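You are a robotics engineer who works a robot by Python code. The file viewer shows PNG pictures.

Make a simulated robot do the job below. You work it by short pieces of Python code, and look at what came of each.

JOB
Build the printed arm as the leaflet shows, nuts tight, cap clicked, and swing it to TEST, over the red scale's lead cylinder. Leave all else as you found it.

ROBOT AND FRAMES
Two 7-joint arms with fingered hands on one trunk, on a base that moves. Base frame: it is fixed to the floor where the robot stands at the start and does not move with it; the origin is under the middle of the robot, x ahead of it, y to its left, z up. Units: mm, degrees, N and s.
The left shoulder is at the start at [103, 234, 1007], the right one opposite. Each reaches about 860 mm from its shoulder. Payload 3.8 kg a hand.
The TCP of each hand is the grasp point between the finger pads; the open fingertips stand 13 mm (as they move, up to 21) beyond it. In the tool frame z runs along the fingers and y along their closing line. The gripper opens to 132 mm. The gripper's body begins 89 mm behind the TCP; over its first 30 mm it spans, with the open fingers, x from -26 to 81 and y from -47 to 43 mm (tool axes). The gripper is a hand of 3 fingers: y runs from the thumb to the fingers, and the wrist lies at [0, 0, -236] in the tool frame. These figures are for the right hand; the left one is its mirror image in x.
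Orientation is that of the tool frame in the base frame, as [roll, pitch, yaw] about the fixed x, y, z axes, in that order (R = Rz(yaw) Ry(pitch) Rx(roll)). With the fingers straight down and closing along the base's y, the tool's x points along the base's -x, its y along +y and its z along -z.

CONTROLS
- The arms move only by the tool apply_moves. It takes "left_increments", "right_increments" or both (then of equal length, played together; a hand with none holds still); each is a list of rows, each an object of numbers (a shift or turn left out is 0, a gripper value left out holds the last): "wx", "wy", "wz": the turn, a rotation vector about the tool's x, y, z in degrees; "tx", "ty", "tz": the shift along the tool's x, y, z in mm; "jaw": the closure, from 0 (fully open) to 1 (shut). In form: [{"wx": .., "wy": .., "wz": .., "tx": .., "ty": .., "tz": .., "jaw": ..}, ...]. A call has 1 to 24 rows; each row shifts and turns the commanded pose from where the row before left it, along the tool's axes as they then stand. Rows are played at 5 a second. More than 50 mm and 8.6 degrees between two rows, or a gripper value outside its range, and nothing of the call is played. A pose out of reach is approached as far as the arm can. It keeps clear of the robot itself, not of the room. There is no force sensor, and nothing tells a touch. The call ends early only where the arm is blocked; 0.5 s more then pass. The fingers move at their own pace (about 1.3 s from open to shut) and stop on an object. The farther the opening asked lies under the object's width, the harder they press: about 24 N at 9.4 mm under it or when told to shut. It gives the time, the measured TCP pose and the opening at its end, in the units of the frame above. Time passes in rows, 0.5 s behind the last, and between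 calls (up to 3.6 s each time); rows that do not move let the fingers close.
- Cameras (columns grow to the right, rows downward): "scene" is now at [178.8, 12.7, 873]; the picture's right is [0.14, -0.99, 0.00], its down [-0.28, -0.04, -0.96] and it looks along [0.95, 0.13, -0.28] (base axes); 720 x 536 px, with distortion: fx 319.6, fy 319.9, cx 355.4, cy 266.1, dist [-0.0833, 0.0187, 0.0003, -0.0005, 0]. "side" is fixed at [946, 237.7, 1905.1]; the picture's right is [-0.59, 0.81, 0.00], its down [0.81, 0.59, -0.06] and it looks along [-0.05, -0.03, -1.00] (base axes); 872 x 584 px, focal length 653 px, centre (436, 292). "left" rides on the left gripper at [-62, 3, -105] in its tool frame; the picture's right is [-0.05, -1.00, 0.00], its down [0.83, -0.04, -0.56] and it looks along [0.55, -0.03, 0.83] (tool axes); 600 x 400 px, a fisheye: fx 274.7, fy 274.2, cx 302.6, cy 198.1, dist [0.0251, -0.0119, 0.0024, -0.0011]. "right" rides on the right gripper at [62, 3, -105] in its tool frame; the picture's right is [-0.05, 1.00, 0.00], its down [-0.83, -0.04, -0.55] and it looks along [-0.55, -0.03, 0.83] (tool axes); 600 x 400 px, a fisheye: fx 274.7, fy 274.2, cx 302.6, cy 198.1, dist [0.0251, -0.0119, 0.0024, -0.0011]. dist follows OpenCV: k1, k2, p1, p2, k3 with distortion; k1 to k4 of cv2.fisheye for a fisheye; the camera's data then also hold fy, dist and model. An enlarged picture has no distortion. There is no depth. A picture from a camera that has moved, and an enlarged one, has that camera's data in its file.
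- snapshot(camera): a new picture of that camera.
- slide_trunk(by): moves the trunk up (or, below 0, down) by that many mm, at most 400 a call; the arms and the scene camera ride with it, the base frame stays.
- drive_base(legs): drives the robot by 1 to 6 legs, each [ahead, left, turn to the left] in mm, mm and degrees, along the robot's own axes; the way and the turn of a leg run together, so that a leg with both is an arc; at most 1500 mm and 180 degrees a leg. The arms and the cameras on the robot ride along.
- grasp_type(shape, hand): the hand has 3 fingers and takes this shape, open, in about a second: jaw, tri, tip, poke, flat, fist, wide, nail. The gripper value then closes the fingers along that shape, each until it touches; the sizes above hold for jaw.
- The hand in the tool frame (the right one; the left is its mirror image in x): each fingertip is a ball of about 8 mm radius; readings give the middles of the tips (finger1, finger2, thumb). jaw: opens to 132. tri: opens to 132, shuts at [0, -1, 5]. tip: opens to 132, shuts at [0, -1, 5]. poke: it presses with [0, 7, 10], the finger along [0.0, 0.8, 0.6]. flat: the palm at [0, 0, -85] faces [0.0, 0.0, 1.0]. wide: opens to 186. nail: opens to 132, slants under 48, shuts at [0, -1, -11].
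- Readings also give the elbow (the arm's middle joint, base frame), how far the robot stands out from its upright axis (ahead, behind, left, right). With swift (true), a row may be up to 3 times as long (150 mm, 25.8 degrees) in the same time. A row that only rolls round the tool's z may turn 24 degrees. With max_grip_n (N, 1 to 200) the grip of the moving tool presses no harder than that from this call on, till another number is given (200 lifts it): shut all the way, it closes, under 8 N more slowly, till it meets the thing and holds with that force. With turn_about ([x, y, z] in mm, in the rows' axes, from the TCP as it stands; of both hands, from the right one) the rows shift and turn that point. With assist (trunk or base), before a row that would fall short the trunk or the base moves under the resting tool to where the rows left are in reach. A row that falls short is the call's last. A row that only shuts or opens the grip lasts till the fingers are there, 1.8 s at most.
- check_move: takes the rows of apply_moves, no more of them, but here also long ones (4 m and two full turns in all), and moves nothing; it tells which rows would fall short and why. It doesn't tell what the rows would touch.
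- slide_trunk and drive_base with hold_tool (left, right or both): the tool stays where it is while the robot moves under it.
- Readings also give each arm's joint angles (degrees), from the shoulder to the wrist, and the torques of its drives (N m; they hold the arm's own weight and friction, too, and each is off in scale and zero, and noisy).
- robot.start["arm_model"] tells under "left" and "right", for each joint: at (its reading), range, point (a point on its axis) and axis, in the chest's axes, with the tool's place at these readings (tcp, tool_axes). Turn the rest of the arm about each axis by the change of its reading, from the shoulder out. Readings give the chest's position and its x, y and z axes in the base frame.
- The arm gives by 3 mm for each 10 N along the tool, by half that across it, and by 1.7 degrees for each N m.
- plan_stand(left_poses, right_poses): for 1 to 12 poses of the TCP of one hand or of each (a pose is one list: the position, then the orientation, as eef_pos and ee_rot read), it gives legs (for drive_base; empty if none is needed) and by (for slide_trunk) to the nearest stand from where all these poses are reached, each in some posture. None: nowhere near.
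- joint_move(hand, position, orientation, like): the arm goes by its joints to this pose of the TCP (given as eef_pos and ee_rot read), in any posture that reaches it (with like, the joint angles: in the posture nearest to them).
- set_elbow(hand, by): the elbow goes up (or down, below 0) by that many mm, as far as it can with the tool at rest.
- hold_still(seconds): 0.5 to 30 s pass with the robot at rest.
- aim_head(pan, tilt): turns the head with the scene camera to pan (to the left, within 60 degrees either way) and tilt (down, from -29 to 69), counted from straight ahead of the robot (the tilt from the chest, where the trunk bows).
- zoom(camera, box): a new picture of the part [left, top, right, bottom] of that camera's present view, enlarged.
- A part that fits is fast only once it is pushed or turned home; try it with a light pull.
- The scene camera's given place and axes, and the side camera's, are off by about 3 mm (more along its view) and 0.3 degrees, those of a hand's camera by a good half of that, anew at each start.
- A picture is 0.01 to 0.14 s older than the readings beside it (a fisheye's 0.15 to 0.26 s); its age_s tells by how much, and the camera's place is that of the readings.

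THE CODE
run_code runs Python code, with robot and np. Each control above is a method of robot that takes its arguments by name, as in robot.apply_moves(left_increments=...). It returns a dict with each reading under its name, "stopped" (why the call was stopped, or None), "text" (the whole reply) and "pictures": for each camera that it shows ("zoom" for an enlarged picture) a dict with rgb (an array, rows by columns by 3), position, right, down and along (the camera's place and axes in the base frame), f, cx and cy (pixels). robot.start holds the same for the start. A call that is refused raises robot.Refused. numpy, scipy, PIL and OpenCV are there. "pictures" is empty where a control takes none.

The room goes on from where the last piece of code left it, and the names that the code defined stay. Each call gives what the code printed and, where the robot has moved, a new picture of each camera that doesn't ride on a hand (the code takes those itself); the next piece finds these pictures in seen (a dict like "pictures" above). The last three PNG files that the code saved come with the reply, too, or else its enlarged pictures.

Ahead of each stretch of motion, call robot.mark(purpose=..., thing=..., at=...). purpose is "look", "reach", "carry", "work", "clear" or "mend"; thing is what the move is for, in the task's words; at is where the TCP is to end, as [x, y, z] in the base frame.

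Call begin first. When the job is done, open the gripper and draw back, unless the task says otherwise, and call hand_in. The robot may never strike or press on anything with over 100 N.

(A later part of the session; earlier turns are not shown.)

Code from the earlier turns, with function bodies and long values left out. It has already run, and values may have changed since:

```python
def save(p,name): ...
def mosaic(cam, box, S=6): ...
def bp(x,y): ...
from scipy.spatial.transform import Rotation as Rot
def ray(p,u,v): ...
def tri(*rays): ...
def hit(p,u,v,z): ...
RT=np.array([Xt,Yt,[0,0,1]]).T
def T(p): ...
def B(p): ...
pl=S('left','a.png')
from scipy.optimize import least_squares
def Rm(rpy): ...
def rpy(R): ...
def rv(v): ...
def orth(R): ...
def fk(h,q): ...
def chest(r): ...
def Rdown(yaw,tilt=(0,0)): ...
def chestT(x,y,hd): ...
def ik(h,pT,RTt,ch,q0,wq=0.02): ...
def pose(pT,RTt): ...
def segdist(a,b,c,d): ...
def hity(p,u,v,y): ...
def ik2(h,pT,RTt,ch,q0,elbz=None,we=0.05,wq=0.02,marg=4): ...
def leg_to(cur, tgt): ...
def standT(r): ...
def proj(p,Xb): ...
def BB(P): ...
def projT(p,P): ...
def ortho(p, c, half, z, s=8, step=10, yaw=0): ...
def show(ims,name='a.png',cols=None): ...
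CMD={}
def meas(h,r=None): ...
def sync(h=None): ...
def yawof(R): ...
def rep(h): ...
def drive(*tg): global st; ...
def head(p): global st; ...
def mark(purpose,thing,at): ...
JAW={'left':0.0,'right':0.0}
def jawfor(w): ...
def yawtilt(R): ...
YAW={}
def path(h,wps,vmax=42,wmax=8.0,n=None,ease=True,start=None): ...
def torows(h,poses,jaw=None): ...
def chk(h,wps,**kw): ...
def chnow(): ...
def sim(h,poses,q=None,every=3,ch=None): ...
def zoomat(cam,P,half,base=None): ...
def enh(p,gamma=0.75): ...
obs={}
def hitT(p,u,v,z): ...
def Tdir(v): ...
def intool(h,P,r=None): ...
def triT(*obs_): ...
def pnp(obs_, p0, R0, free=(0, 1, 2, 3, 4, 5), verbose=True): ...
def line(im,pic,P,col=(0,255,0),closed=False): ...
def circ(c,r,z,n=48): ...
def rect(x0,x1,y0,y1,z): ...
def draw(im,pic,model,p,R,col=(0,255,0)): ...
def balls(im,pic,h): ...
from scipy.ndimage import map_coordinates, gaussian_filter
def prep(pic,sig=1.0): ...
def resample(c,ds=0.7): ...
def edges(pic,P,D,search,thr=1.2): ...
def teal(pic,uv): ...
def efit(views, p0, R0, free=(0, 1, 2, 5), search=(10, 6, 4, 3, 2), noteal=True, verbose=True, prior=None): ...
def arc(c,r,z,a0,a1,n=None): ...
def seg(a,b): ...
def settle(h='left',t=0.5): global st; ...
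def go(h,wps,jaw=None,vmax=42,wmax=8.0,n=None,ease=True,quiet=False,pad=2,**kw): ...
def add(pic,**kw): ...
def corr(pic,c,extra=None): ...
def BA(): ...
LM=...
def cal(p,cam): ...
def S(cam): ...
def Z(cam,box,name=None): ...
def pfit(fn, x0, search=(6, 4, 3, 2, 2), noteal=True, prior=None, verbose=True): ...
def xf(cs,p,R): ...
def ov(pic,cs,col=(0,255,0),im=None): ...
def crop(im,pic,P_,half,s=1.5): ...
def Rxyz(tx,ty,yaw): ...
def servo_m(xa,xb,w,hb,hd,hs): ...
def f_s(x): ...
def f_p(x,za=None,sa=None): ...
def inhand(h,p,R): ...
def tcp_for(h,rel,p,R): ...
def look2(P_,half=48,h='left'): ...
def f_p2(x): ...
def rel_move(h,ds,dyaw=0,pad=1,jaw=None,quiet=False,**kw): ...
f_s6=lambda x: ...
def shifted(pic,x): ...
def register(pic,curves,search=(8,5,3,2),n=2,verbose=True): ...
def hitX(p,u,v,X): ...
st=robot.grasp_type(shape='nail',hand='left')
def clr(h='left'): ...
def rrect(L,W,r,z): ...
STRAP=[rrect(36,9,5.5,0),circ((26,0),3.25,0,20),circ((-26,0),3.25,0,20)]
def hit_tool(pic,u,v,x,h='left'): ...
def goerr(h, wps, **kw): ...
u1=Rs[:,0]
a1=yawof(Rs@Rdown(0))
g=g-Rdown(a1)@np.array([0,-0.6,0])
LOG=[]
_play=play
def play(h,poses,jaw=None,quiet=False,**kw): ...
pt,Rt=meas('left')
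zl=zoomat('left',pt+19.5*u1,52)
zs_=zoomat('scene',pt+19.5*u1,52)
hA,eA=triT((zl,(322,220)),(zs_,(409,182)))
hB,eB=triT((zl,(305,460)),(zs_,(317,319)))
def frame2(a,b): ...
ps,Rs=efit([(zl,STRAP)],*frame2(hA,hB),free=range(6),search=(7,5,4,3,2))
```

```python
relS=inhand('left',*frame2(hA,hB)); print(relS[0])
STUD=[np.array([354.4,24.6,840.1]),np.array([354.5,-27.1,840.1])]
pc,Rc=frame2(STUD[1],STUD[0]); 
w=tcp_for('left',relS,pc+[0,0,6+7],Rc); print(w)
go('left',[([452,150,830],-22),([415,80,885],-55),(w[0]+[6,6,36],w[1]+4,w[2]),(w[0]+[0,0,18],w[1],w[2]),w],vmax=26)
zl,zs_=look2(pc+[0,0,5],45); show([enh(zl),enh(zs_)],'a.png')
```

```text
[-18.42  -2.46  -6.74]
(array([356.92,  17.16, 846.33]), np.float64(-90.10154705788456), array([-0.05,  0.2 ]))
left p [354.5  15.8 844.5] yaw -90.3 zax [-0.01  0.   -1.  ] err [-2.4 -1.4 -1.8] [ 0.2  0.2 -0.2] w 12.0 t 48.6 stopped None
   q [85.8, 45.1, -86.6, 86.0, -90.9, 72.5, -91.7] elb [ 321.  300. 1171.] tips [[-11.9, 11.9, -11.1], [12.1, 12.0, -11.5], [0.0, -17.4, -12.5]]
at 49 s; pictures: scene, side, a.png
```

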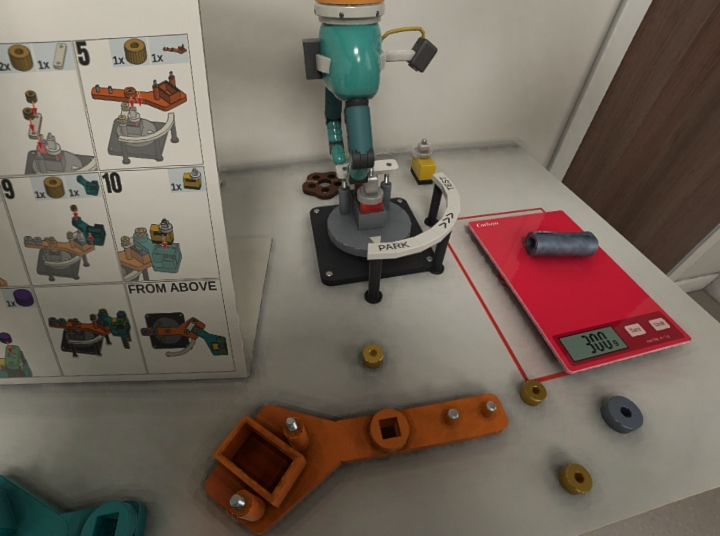

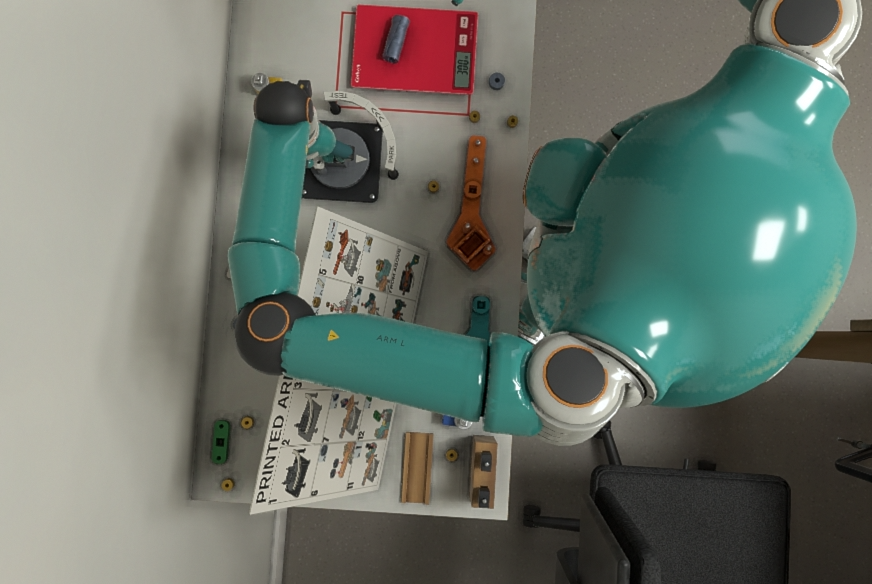

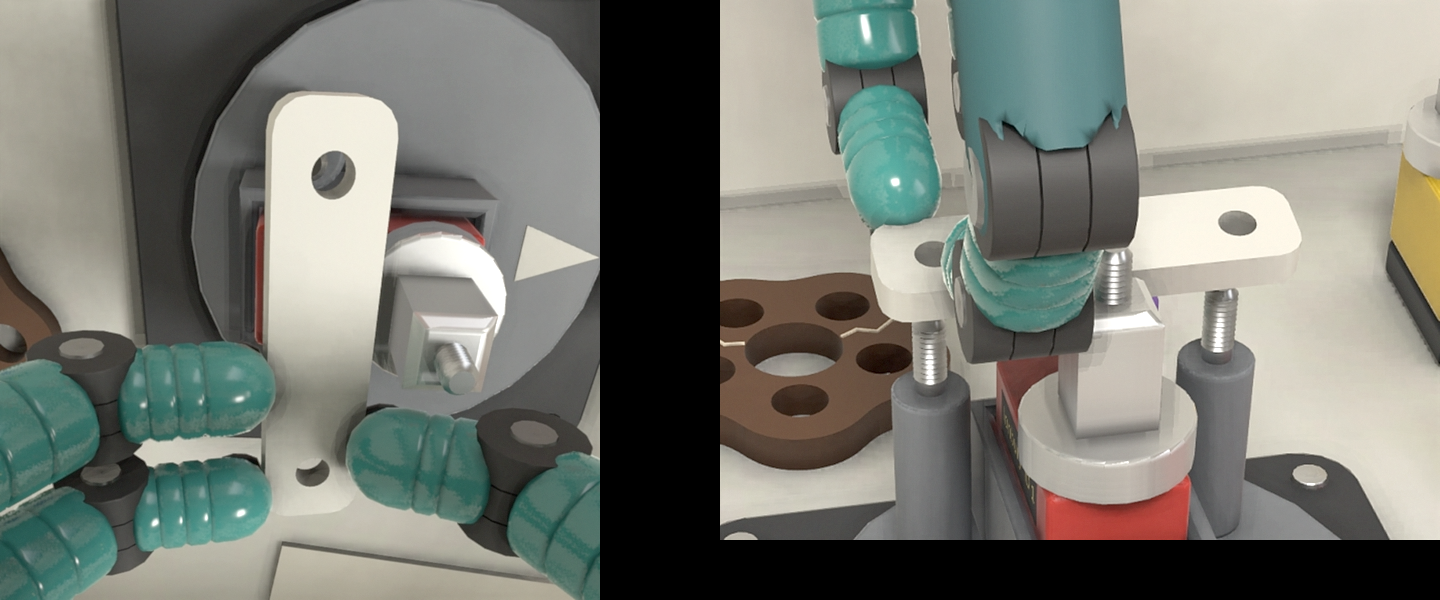

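```python
def regpts(pic,pairs,verbose=True):
    s=least_squares(lambda x:np.concatenate([projT(shifted(pic,x),P_)[0]-uv for P_,uv in pairs]),np.zeros(2))
    if verbose: print('reg',s.x.round(2),s.fun.round(1))
    return shifted(pic,s.x)
SH=np.array([329.87,-1.39,863.04])
zl_=regpts(zl,[(SH,(460,382)),(LM['ptr'],(598,258))]); zs2=regpts(zs_,[(SH,(396,251))])
hA,eA=triT((zl_,(333,175)),(zs2,(517,223))); hB,eB=triT((zl_,(312,472)),(zs2,(213,253))); print(hA,eA,hB,eB,np.linalg.norm(hA-hB))
print(hA-STUD[1],hB-STUD[0])
cs=[circ(s_,1.9,s_[2],16) for s_ in STUD]+[circ(s_,3,s_[2]-2,16) for s_ in STUD]+[circ(s_,7,824.3) for s_ in STUD]
show([ov(zl_,cs+xf(STRAP,*frame2(hA,hB))),ov(zs2,cs+xf(STRAP,*frame2(hA,hB)))],'a.png')
for l in LOG: print(l['t'],(l['c1']-l['c0']).round(1),((l['m1']-l['c1'])).round(1))
```

```text
reg [0.07 0.13] [ 0.6 -0.4 -0.9  0.6]
reg [ 0.28 -0.22] [-0. -0.]
[351.14 -28.   853.52] [0.13 0.13] [351.16  23.82 853.3 ] [0.5 0.5] 51.82625588484976
[-3.36 -0.9  13.42] [-3.24 -0.78 13.2 ]
44.4 [ 0.8  1.2 -5.5] [-0.8 -3.6  0.5]
45.5 [ 0.  0. 24.] [-2.3 -1.3 -0.3]
48.6 [-104.  -145.1   64.8] [-2.4 -1.4 -1.8]
at 49 s; pictures: a.png
```

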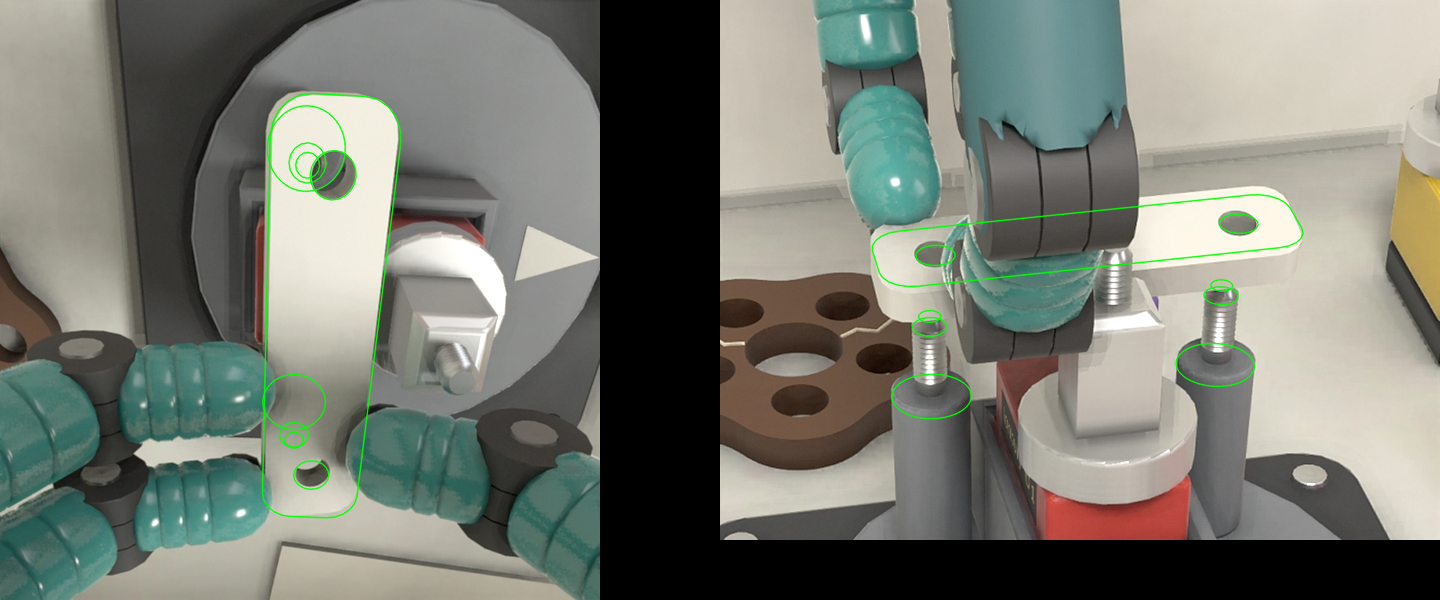

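```python
hb=hitT(zl_,325.5,166.5,hA[2]-6); print(hb-hA)
roll=np.degrees(np.arctan2((hb-hA)[0],6)); print(roll)
pS,RS=frame2(hA,hB); RS=rv([0,-min(roll,6),0])@RS
relS=inhand('left',pS,RS)
w=tcp_for('left',relS,pc+[0,0,6+2.5],Rc); print(w)
goerr('left',[(w[0]+[0,0,2.5],w[1],w[2]),w],n=2)
zl,zs_=look2(pc+[0,0,5],45); 
pt,Rt=meas('left'); pS=pt+Rt@relS[0]; RS=Rt@relS[1]; print(pS-pc)
show([ov(zl,cs+xf(STRAP,pS,RS)),ov(zs_,cs+xf(STRAP,pS,RS))],'a.png')
```

```text
[ 0.79 -0.21 -6.  ]
7.511770143082545
(array([356.84,  16.67, 839.46]), np.float64(-90.15462395529255), array([0.33, 6.4 ]))
left p [358.7  17.3 841.9] yaw -90.2 zax [-0.11  0.   -0.99] err [1.8 0.6 2.4] [-0.3 -0.  -0. ] w 12.0 t 49.5 stopped None
   q [84.1, 43.9, -84.6, 79.2, -84.6, 74.4, -99.5] elb [ 319.  297. 1162.] tips [[-11.9, 11.9, -11.1], [12.1, 12.0, -11.5], [0.0, -17.4, -12.5]]
[ 1.84  0.68 11.04]
at 50 s; pictures: scene, side, a.png
```

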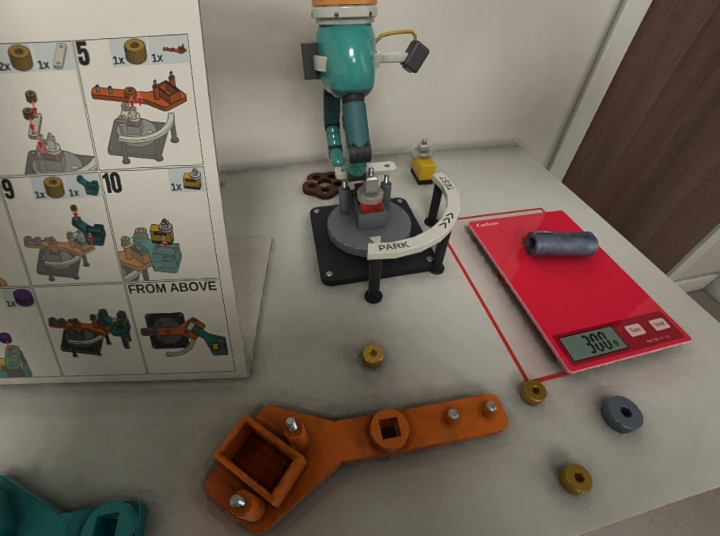

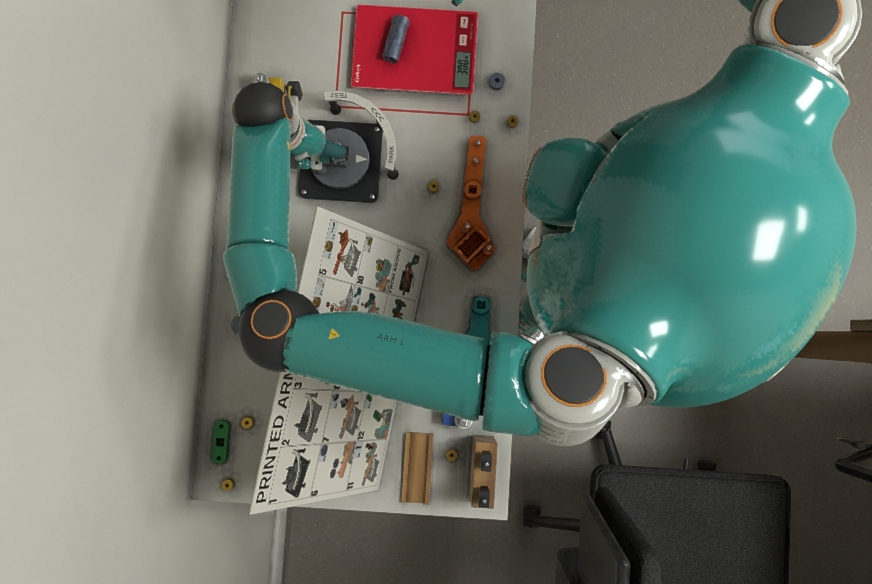

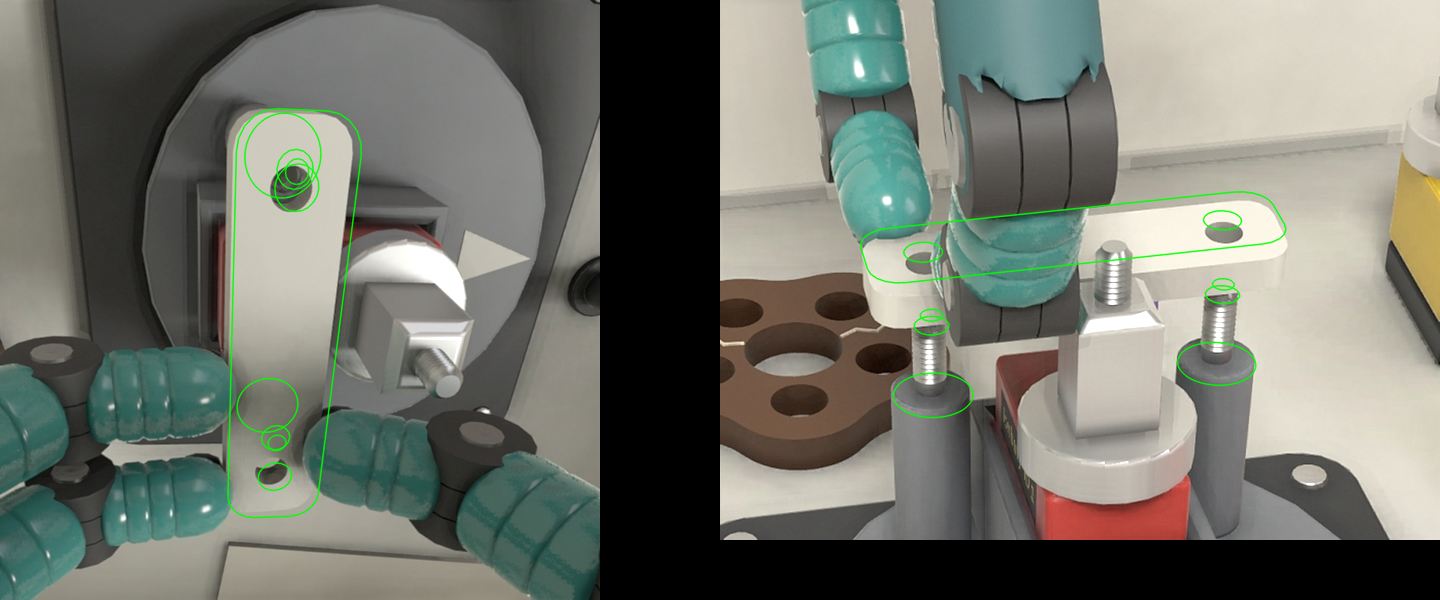

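```python
zl_=regpts(zl,[(SH,(448,386)),(LM['ptr'],(529,259))]); zs2=regpts(zs_,[(SH,(394,246))])
hA,eA=triT((zl_,(291,188)),(zs2,(504,232))); hB,eB=triT((zl_,(272,472)),(zs2,(205,263))); print(hA,eA,hB,eB,np.linalg.norm(hA-hB))
print(hA-STUD[1],hB-STUD[0]); print(intool('left',(hA+hB)/2),relS[0])
za=zoomat('left',hA,12); zb_=zoomat('left',hB,12)
show([ov(za,[circ(hA,3.25,hA[2]),circ(hA,3.25,hA[2]-6)]),enh(zb_)],'a.png')
```

```text
reg [ 1.82 -1.12] [ 0.5 -0.7 -0.8  1.1]
reg [0.6  0.59] [ 0. -0.]
[354.97 -27.27 849.05] [0.07 0.07] [354.7   24.64 848.96] [0.12 0.12] 51.909184362606624
[ 0.47 -0.17  8.95] [0.3  0.04 8.86]
[-18.63  -4.56  -6.64] [-17.87  -3.35  -8.92]
at 50 s; pictures: a.png
```

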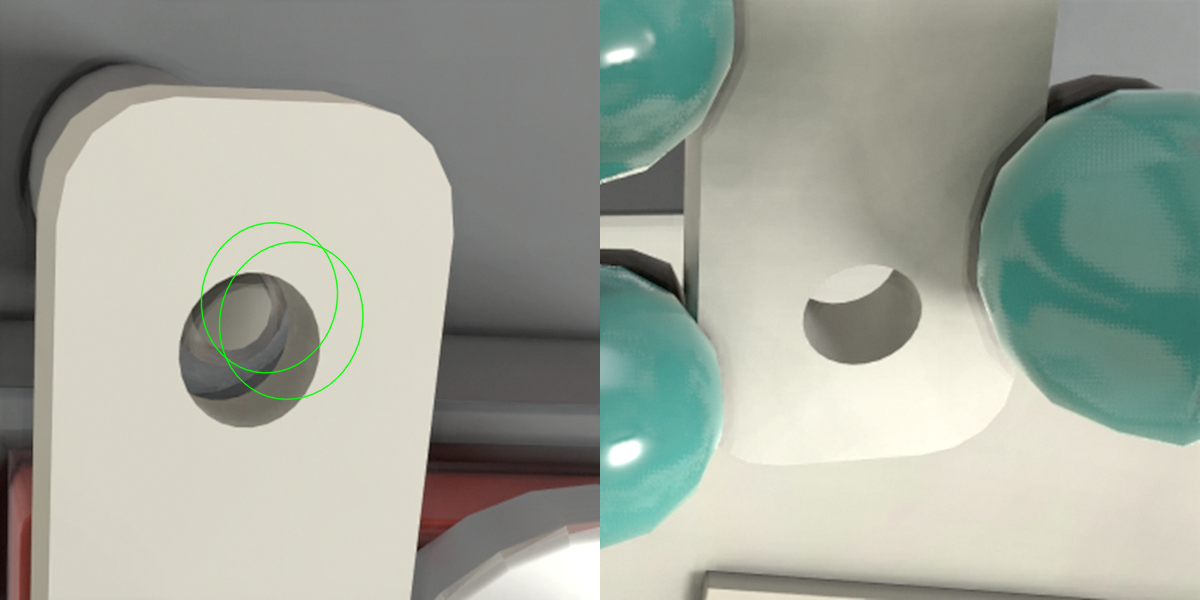

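```python
rel_move('left',[(-1.1,0,-1),(0,0,-2),(0,0,-2),(0,0,-2)],pad=2)
zl,zs_=look2(pc+[0,0,0],45); show([enh(zl),enh(zs_)],'a.png')
```

```text
left p [356.4  15.9 835.9] yaw -90.1 zax [-0.11  0.   -0.99] err [ 0.6 -0.8  3.4] [-0.3 -0.   0.1] w 12.0 t 50.8 stopped None
   q [83.7, 43.5, -84.8, 79.0, -85.0, 73.9, -99.3] elb [ 318.  295. 1157.] tips [[-11.9, 11.9, -11.1], [12.1, 12.0, -11.5], [0.0, -17.4, -12.5]]
at 51 s; pictures: scene, side, a.png
```

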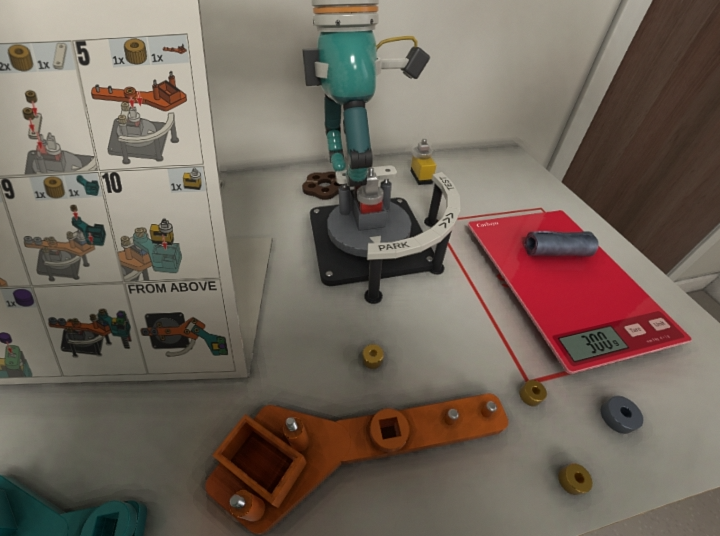

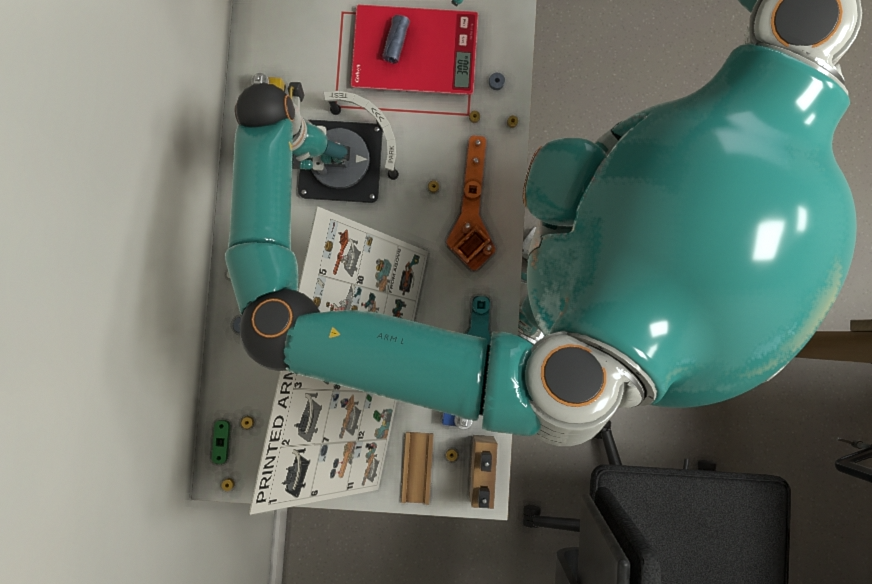

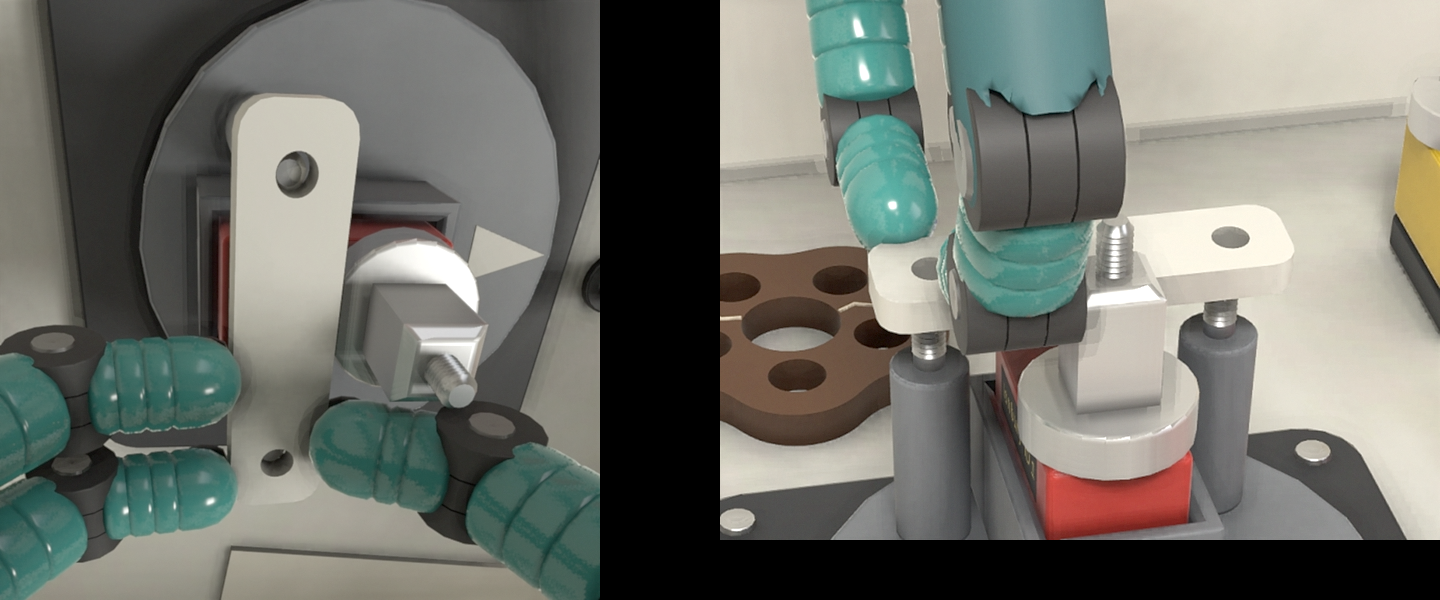

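```python
rel_move('left',[(0,0,-3),(0,0,-3.5),(0,0,0)],jaw=[None,None,jawfor(27)],pad=0)
mark('clear','strap',[360,25,885])
rel_move('left',[(0,0,6),(0,2,18),(3,5,24)],pad=2)
zl,zs_=look2(pc+[-8,0,-8],45); show([enh(zl),enh(zs_)],'a.png')
```

```text
left p [356.4  15.4 828.6] yaw -90.1 zax [-0.11  0.   -0.99] err [ 0.7 -1.3  2.6] [-0.3 -0.   0.1] w 25.2 t 52.4 stopped None
   q [83.1, 43.0, -85.0, 78.4, -85.4, 73.3, -99.5] elb [ 314.  294. 1155.] tips [[-12.2, 20.4, -10.8], [11.7, 21.5, -11.3], [0.1, -22.4, -12.0]]
left p [357.2  21.1 878. ] yaw -90.0 zax [-0.11 -0.   -0.99] err [-1.6 -2.6  4. ] [-0.4 -0.1  0.2] w 25.2 t 53.4 stopped None
   q [86.5, 46.9, -83.0, 82.5, -83.0, 77.2, -98.4] elb [ 322.  305. 1179.] tips [[-12.2, 20.4, -10.8], [11.7, 21.5, -11.3], [0.1, -22.4, -12.0]]
at 53 s; pictures: scene, side, a.png
```

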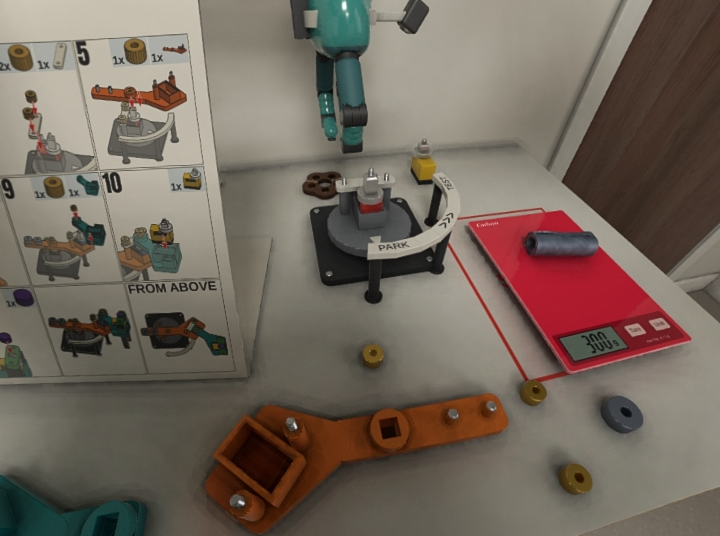

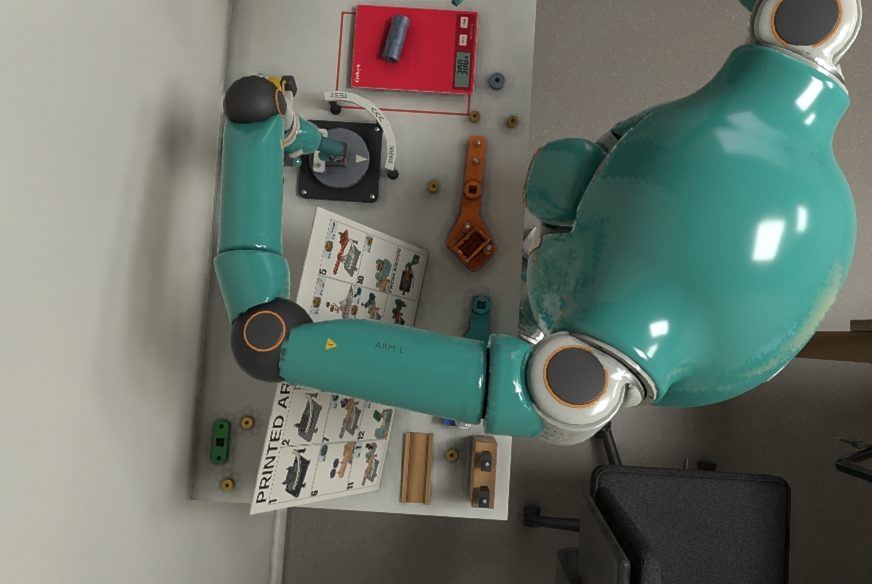

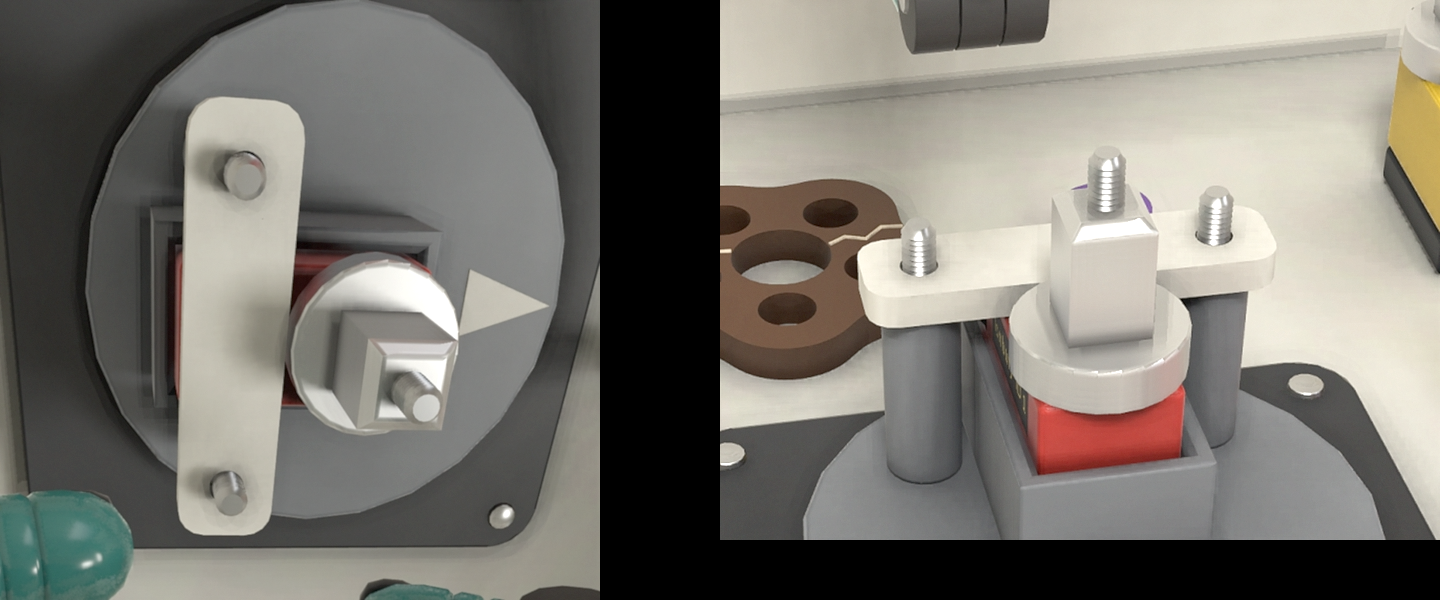

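```python
obs['strap_in']=(zl,zs_)
mark('reach','nut',[163.6,33.3,775])
st=robot.grasp_type(shape='tri',hand='left'); JAW['left']=0
# the tracked command has drifted by the noisy syncs: centre it on the mean of the last errors
e=np.mean([l['m1']-l['c1'] for l in LOG[-4:]],0); print(e); CMD['left']=(CMD['left'][0]+e,CMD['left'][1])
nC=LM['nutC']
wp=[([280,35,885],-55,(0,3)),([185,34,850],-22,(0,0)),([nC[0],nC[1],805],-15)]
poses,y=path('left',wp+[([nC[0],nC[1],774],-15)]); sim('left',poses); chk('left',wp+[([nC[0],nC[1],774],-15)]);
go('left',wp,jaw=jawfor(34),vmax=36)
zl,zs_=look2(nC,30); show([balls(enh(zl),zl,'left'),enh(zs_)],'a.png')
```

```text
[ 0.4  -0.99  3.14]
0 [351.  25. 880.] [ 87.  48. -83.  85. -83.  77. -92.] 0.0 elb [ 321.  309. 1184.] clr 118.0
3 [300.  34. 885.] [ 88.  51. -85. 100. -87.  75. -57.] 0.0 elb [ 322.  324. 1195.] clr 113.0
6 [239.  35. 878.] [ 89.  49. -86. 111. -93.  75. -19.] 0.0 elb [ 322.  313. 1193.] clr 119.0
9 [171.  34. 831.] [  84.   41.  -89.  118. -105.   75.   18.] 0.0 elb [ 315.  282. 1153.] clr 109.0
11 [164.  33. 774.] [  79.   37.  -93.  113. -112.   72.   21.] 0.0 elb [ 306.  275. 1114.] clr 81.0
12 every row is in reach
left fingertips at the last pose, as now bent (base frame): [[814.0, 94.0, 767.0], [807.0, 117.0, 767.0], [674.0, 63.0, 769.0]]
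left p [164.3  31.7 806.3] yaw -14.8 zax [ 0. -0. -1.] err [ 0.8 -1.7  1.3] [-0.2 -0.1  0.2] w 33.8 t 57.3 stopped None
   q [82.9, 38.6, -92.4, 115.8, -107.6, 72.1, 22.4] elb [ 308.  274. 1144.] tips [[-12.5, 24.8, 5.0], [11.9, 25.1, 5.0], [0.0, -26.2, 3.9]]
at 57 s; pictures: scene, side, a.png
```

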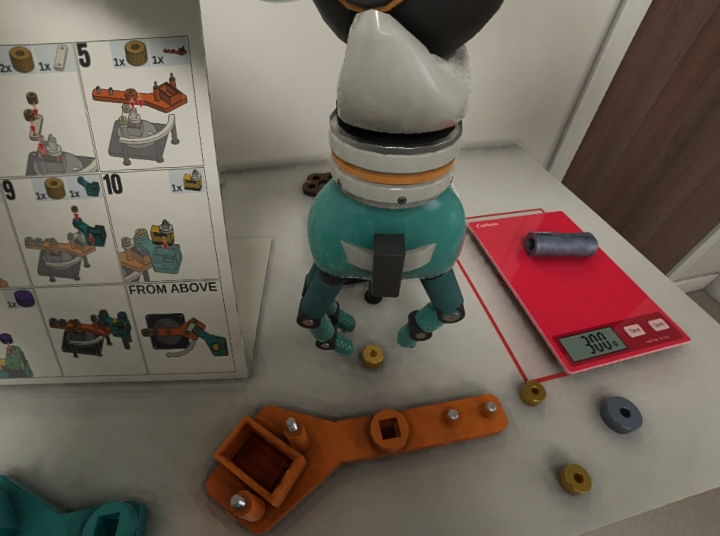

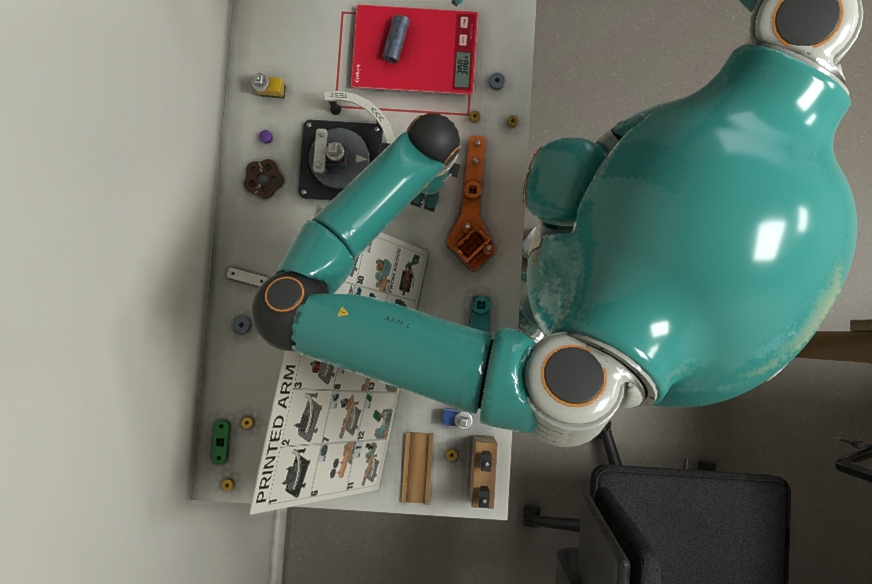

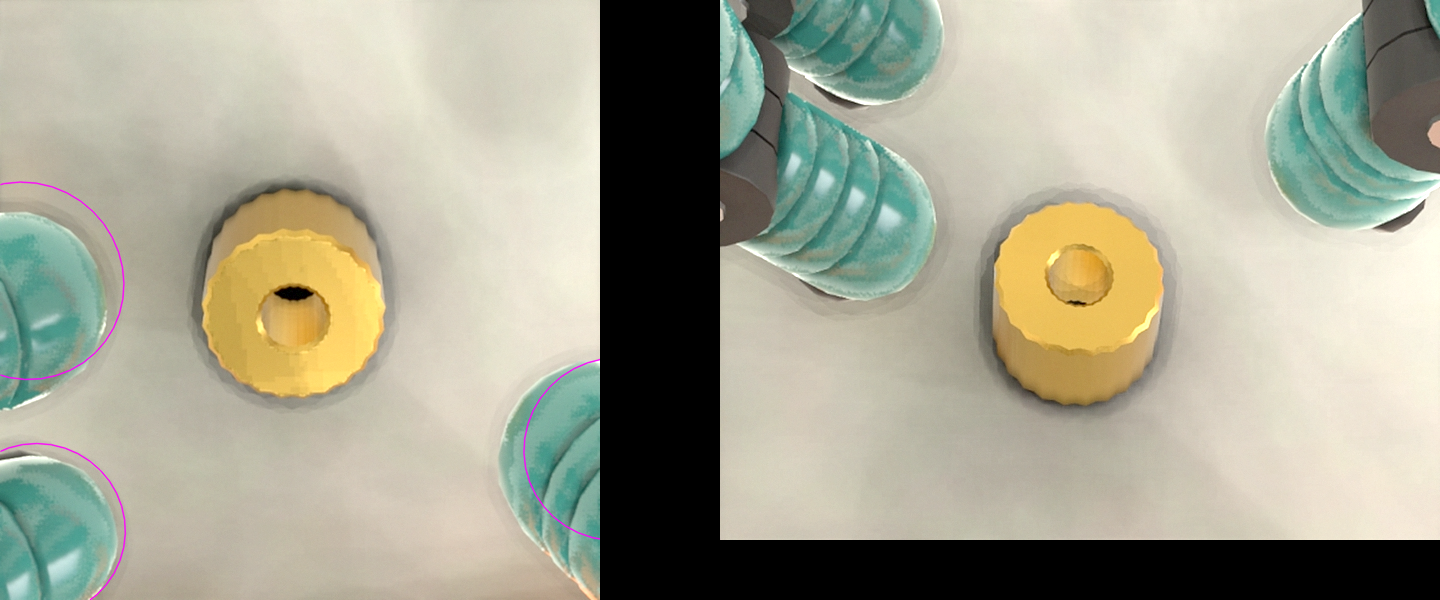

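```python
def camtool(pic,h='left'):
    p,R=meas(h); Rc=RT.T@np.array([pic['right'],pic['down'],pic['along']]).T
    return R.T@(T(pic['position'])-p), R.T@Rc
ct=camtool(zl['raw']); print(ct[0],ct[1].round(4),{k:zl[k] for k in ('f','cx','cy')})
b=S('left'); print(camtool(b['raw'])[0]); zz=zoomat('left',meas('left')[0],50); print({k:zz[k] for k in ('f','cx','cy')})
def f_n(x,za,sa):
    c=x[:3]; r,ri,hh=x[3:6]; out=[]
    for pic,dz in ((za,np.zeros(3)),(sa,np.r_[x[6:8],0])):
        cc=c+dz; v=T(pic['position'])-cc; az=np.degrees(np.arctan2(v[1],v[0]))
        out.append((pic,[circ(cc,r,cc[2]),circ(cc,ri,cc[2],24),arc(cc,r,cc[2]-hh+0.3,az-70,az+70)]))
    return out
X,e=triT((zl,(293,319)),(zs_,(359,274))); print(X,e)
xn=pfit(lambda x:f_n(np.r_[x,0,0],zl,zs_),np.r_[X,9.4,3.8,12.3],search=(8,5,4,3))
show([balls(enh(zz),zz,'left')]+[ov(*v) for v in f_n(np.r_[xn,0,0],zl,zs_)],'a.png')
```

```text
[ -61.18    3.94 -106.1 ] [[-0.05  0.83  0.56]
 [-1.   -0.04 -0.03]
 [ 0.   -0.56  0.83]] {'f': 1444.4, 'cx': 305.6, 'cy': 561.1}
[ -61.18    3.94 -106.1 ]
{'f': 645.5, 'cx': 292.9, 'cy': 358.2}
[162.83  33.95 773.64] [0.4 0.4]
pfit [162.89  34.04 773.02   9.31   3.56  12.64] n 291 med 1.20
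at 57 s; pictures: none, as the robot has not moved
```

```python
MOUNT={'left':(np.array([-62,3,-105.]),orth(np.array([[-0.05,-1,0],[0.83,-0.04,-0.555],[0.552,-0.028,0.833]]).T)),
       'right':(np.array([62,3,-105.]),orth(np.array([[-0.05,1,0],[-0.83,-0.04,-0.553],[-0.552,-0.028,0.833]]).T))}
# precise mount rotation from the start pictures (full precision axes)
ms=[]
for pic,r_ in ((pl,None),):
    pass
print(np.degrees(Rot.from_matrix(MOUNT['left'][1].T@orth(ct[1])).as_rotvec()))
print(robot.start['text'][-1500:] if 'rides' in robot.start['text'] else '')
def tie(pic,h,pose=None):
    raw=dict(pic.get('raw',pic)); p,R=pose or meas(h)
    raw['position']=B(p+R@MOUNT[h][0]); raw['right'],raw['down'],raw['along']=(RT@R@MOUNT[h][1]).T
    return cal(raw,h)
show([balls(enh(zz),zz,'left'),balls(enh(zz),tie(zz,'left'),'left'),ov(*f_n(np.r_[xn,0,0],zl,zs_)[0])],'a.png')
```

```text
[-0.2  -0.01 -0.16]
at 57 s; pictures: a.png
```

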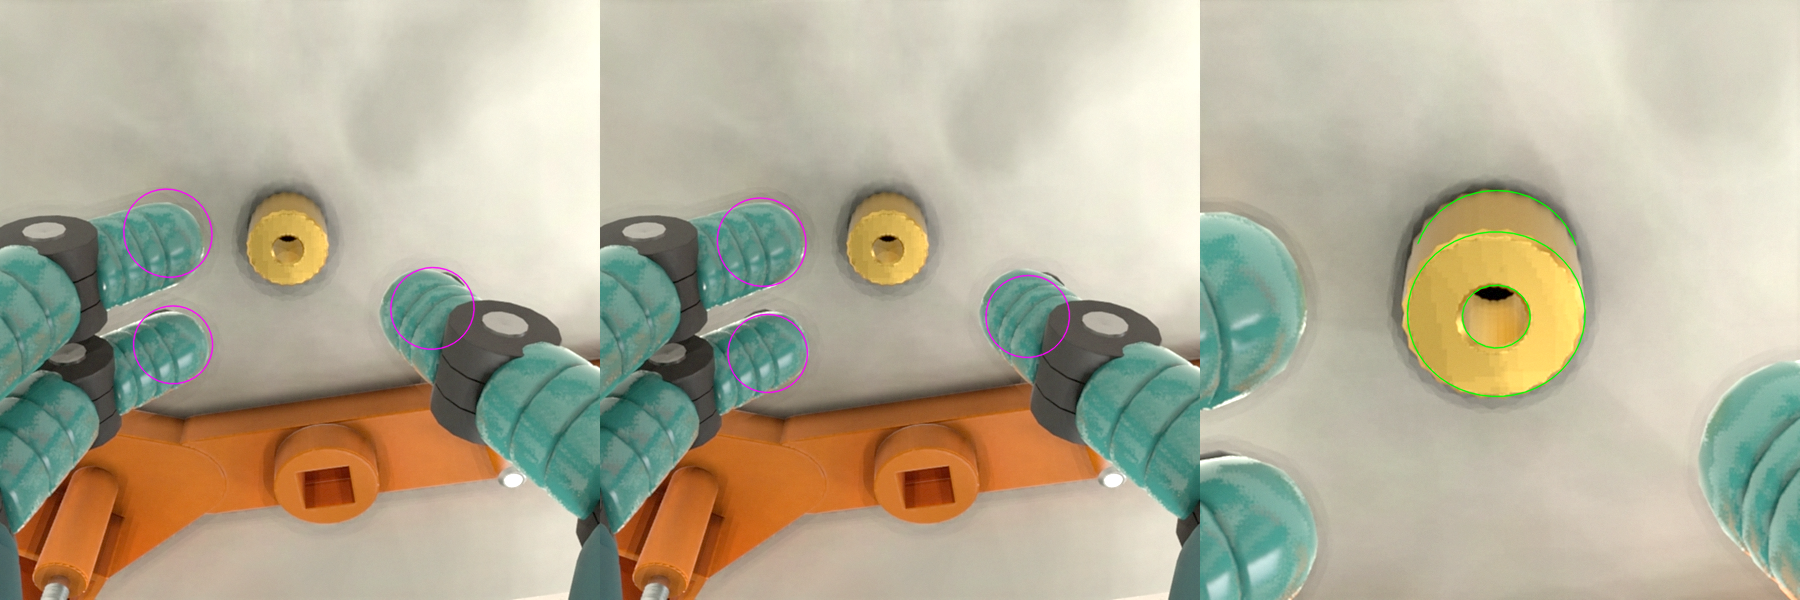

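```python
def gold(pic):
    q=dict(pic); im=np.asarray(pic['rgb']).astype(np.float32); c=(im[...,0]-im[...,2])/(im.sum(-1)+30)*300
    g=gaussian_filter(np.clip(c,10,45),1.0); q['_g']=np.stack([g,g,g],-1); teal(pic,np.zeros((1,2))); q['_t']=pic['_t']; return q
def cyl_curves(pic,c,R,r,hh,ri=None,span=75):
    v=R.T@(T(pic['position'])-c); az=np.degrees(np.arctan2(v[1],v[0]))
    sil=xf([arc((0,0),r,-0.15,az+180-span,az+180+span),arc((0,0),r,-hh+0.15,az-span,az+span)],c,R)
    inn=xf([circ((0,0),ri,-0.1,24),arc((0,0),r-0.1,-0.15,az-60,az+60)],c,R) if ri else []
    return sil,inn
NR,NH,NI=9.45,12.6,3.7
def fitnut(pics,c0,R0=np.eye(3),tilt=False,search=(12,8,5,3,2),r=NR,hh=NH,ri=NI,chroma=True,zprior=0,verbose=True):
    gs=[gold(p) if chroma else p for p in pics]
    def fn(x):
        R=(rv([x[3],x[4],0]) if tilt else np.eye(3))@R0; out=[]
        for p,g in zip(pics,gs):
            sil,inn=cyl_curves(p,x[:3],R,r,hh,ri); out.append((g,sil)); out.append((p,inn))
        return out
    x=np.r_[c0,0,0] if tilt else np.array(c0,float)
    if chroma: x[:3]=pfit(lambda y:fn(np.r_[y,x[3:]])[::2],x[:3],search=search,verbose=False)
    x=pfit(fn,x,search=(4,3,2) if chroma else search,verbose=verbose)
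    v=fn(x); ims=[ov(v[2*i+1][0],v[2*i][1]+v[2*i+1][1]) for i in range(len(pics))]
    return x[:3],(rv([x[3],x[4],0]) if tilt else np.eye(3))@R0,ims
zt=tie(zl,'left',CMD['left'])   # picture in the frame of the command
c,_,ims=fitnut([zt],hitT(zt,293,319,773)); print(c, 'by plane',hitT(tie(zl,'left'),293,319,773)-meas('left')[0],'by size',c-CMD['left'][0])
show(ims,'a.png')
```

```text
pfit [163.81  34.67 772.51] n 130 med 0.70
[163.81  34.67 772.51] by plane [ -0.11   1.22 -33.3 ] by size [  0.3    1.23 -32.49]
at 57 s; pictures: a.png
```

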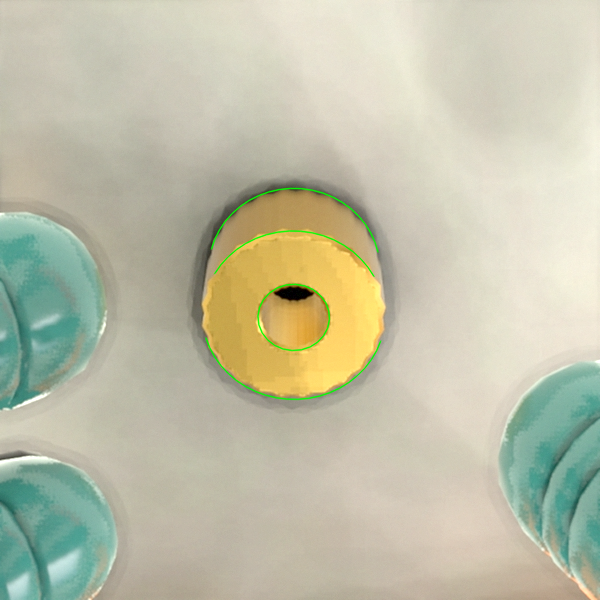

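```python
def grip_at(h,c,yaw,dy=1.8,dz=1.8,force=14,tilt=(0,0),vmax=16):
    R=Rdown(yaw,tilt); t=np.array(c,float)-R@np.array([0,dy,0])+[0,0,dz]
    poses,y=path(h,[(t+[0,0,12],yaw,tilt),(t,yaw,tilt)],vmax=vmax); YAW[h]=y
    play(h,poses+[poses[-1]]*2,jaw=[None]*(len(poses)+1)+[1.0],max_grip_n=force)
grip_at('left',[163.7,34.7,772.3],-15)
zl=tie(zoomat('left',meas('left')[0],30),'left',CMD['left'])
c,Rn,ims=fitnut([zl],CMD['left'][0]+CMD['left'][1]@[0,1.8,1.8]); print('in tool',CMD['left'][1].T@(c-CMD['left'][0]))
show(ims,'a.png')
```

```text
left p [161.   33.  774.7] yaw -15.0 zax [ 0. -0. -1.] err [-2.2  0.1  0.6] [-0.2 -0.1  0. ] w 14.8 t 59.1 stopped None
   q [79.8, 36.6, -94.4, 113.0, -111.4, 70.3, 22.2] elb [ 306.  271. 1122.] tips [[-11.6, 15.9, 5.0], [11.7, 14.8, 5.8], [-0.2, -16.8, 4.1]]
pfit [166.33  33.47 772.86] n 131 med 0.66
in tool [-2.85  1.29  1.24]
at 59 s; pictures: scene, side, a.png
```

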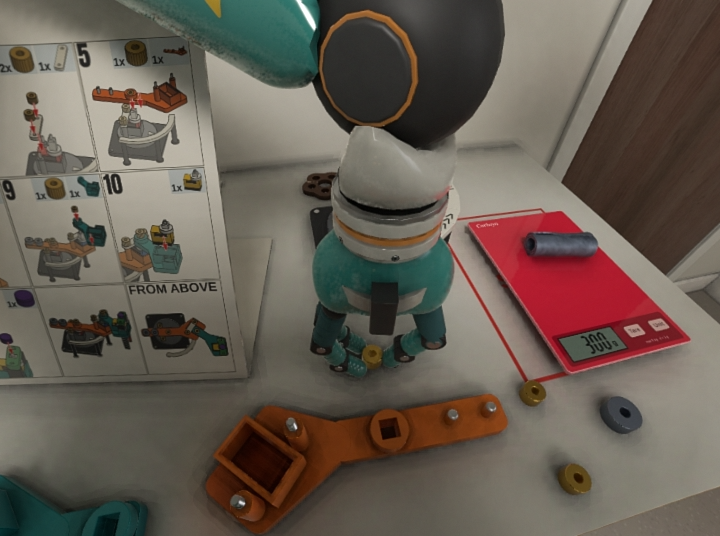

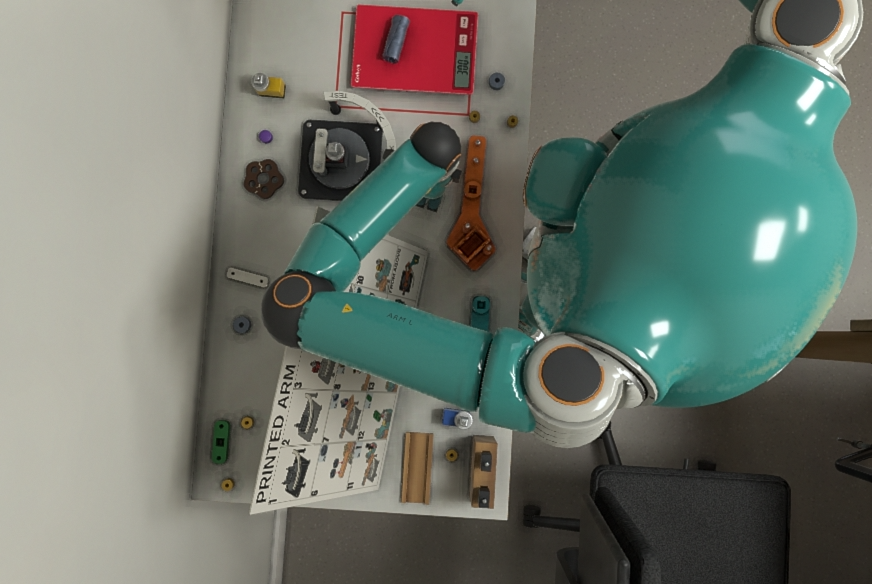

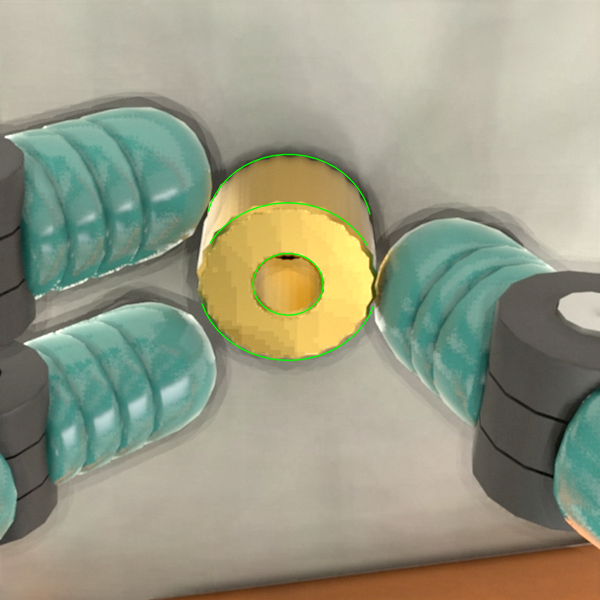

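```python
mark('mend','nut',[166,33,774])
d=CMD['left'][1]@np.array([-2.7,0,0])
rel_move('left',[(0,0,0),(d[0],d[1],0),(0,0,0),(0,0,0)],jaw=[jawfor(23),None,None,1.0],pad=0,max_grip_n=20)
zl=tie(zoomat('left',meas('left')[0],30),'left',CMD['left'])
c,Rn,ims=fitnut([zl],CMD['left'][0]+CMD['left'][1]@[0,1.8,1.8]); print('in tool',CMD['left'][1].T@(c-CMD['left'][0]))
show(ims,'a.png')
```

```text
left p [165.9  31.4 774.8] yaw -15.0 zax [ 0. -0. -1.] err [ 0.1 -0.8  0.7] [-0.1 -0.2  0. ] w 10.0 t 61.5 stopped None
   q [79.8, 36.8, -94.3, 112.4, -111.0, 70.1, 21.4] elb [ 306.  274. 1121.] tips [[-12.2, 8.3, 3.8], [12.4, 14.2, 5.1], [-0.7, -12.5, 3.4]]
pfit [164.68  34.11 772.77] n 107 med 0.71
in tool [1.6  1.49 1.33]
at 61 s; pictures: scene, side, a.png
```

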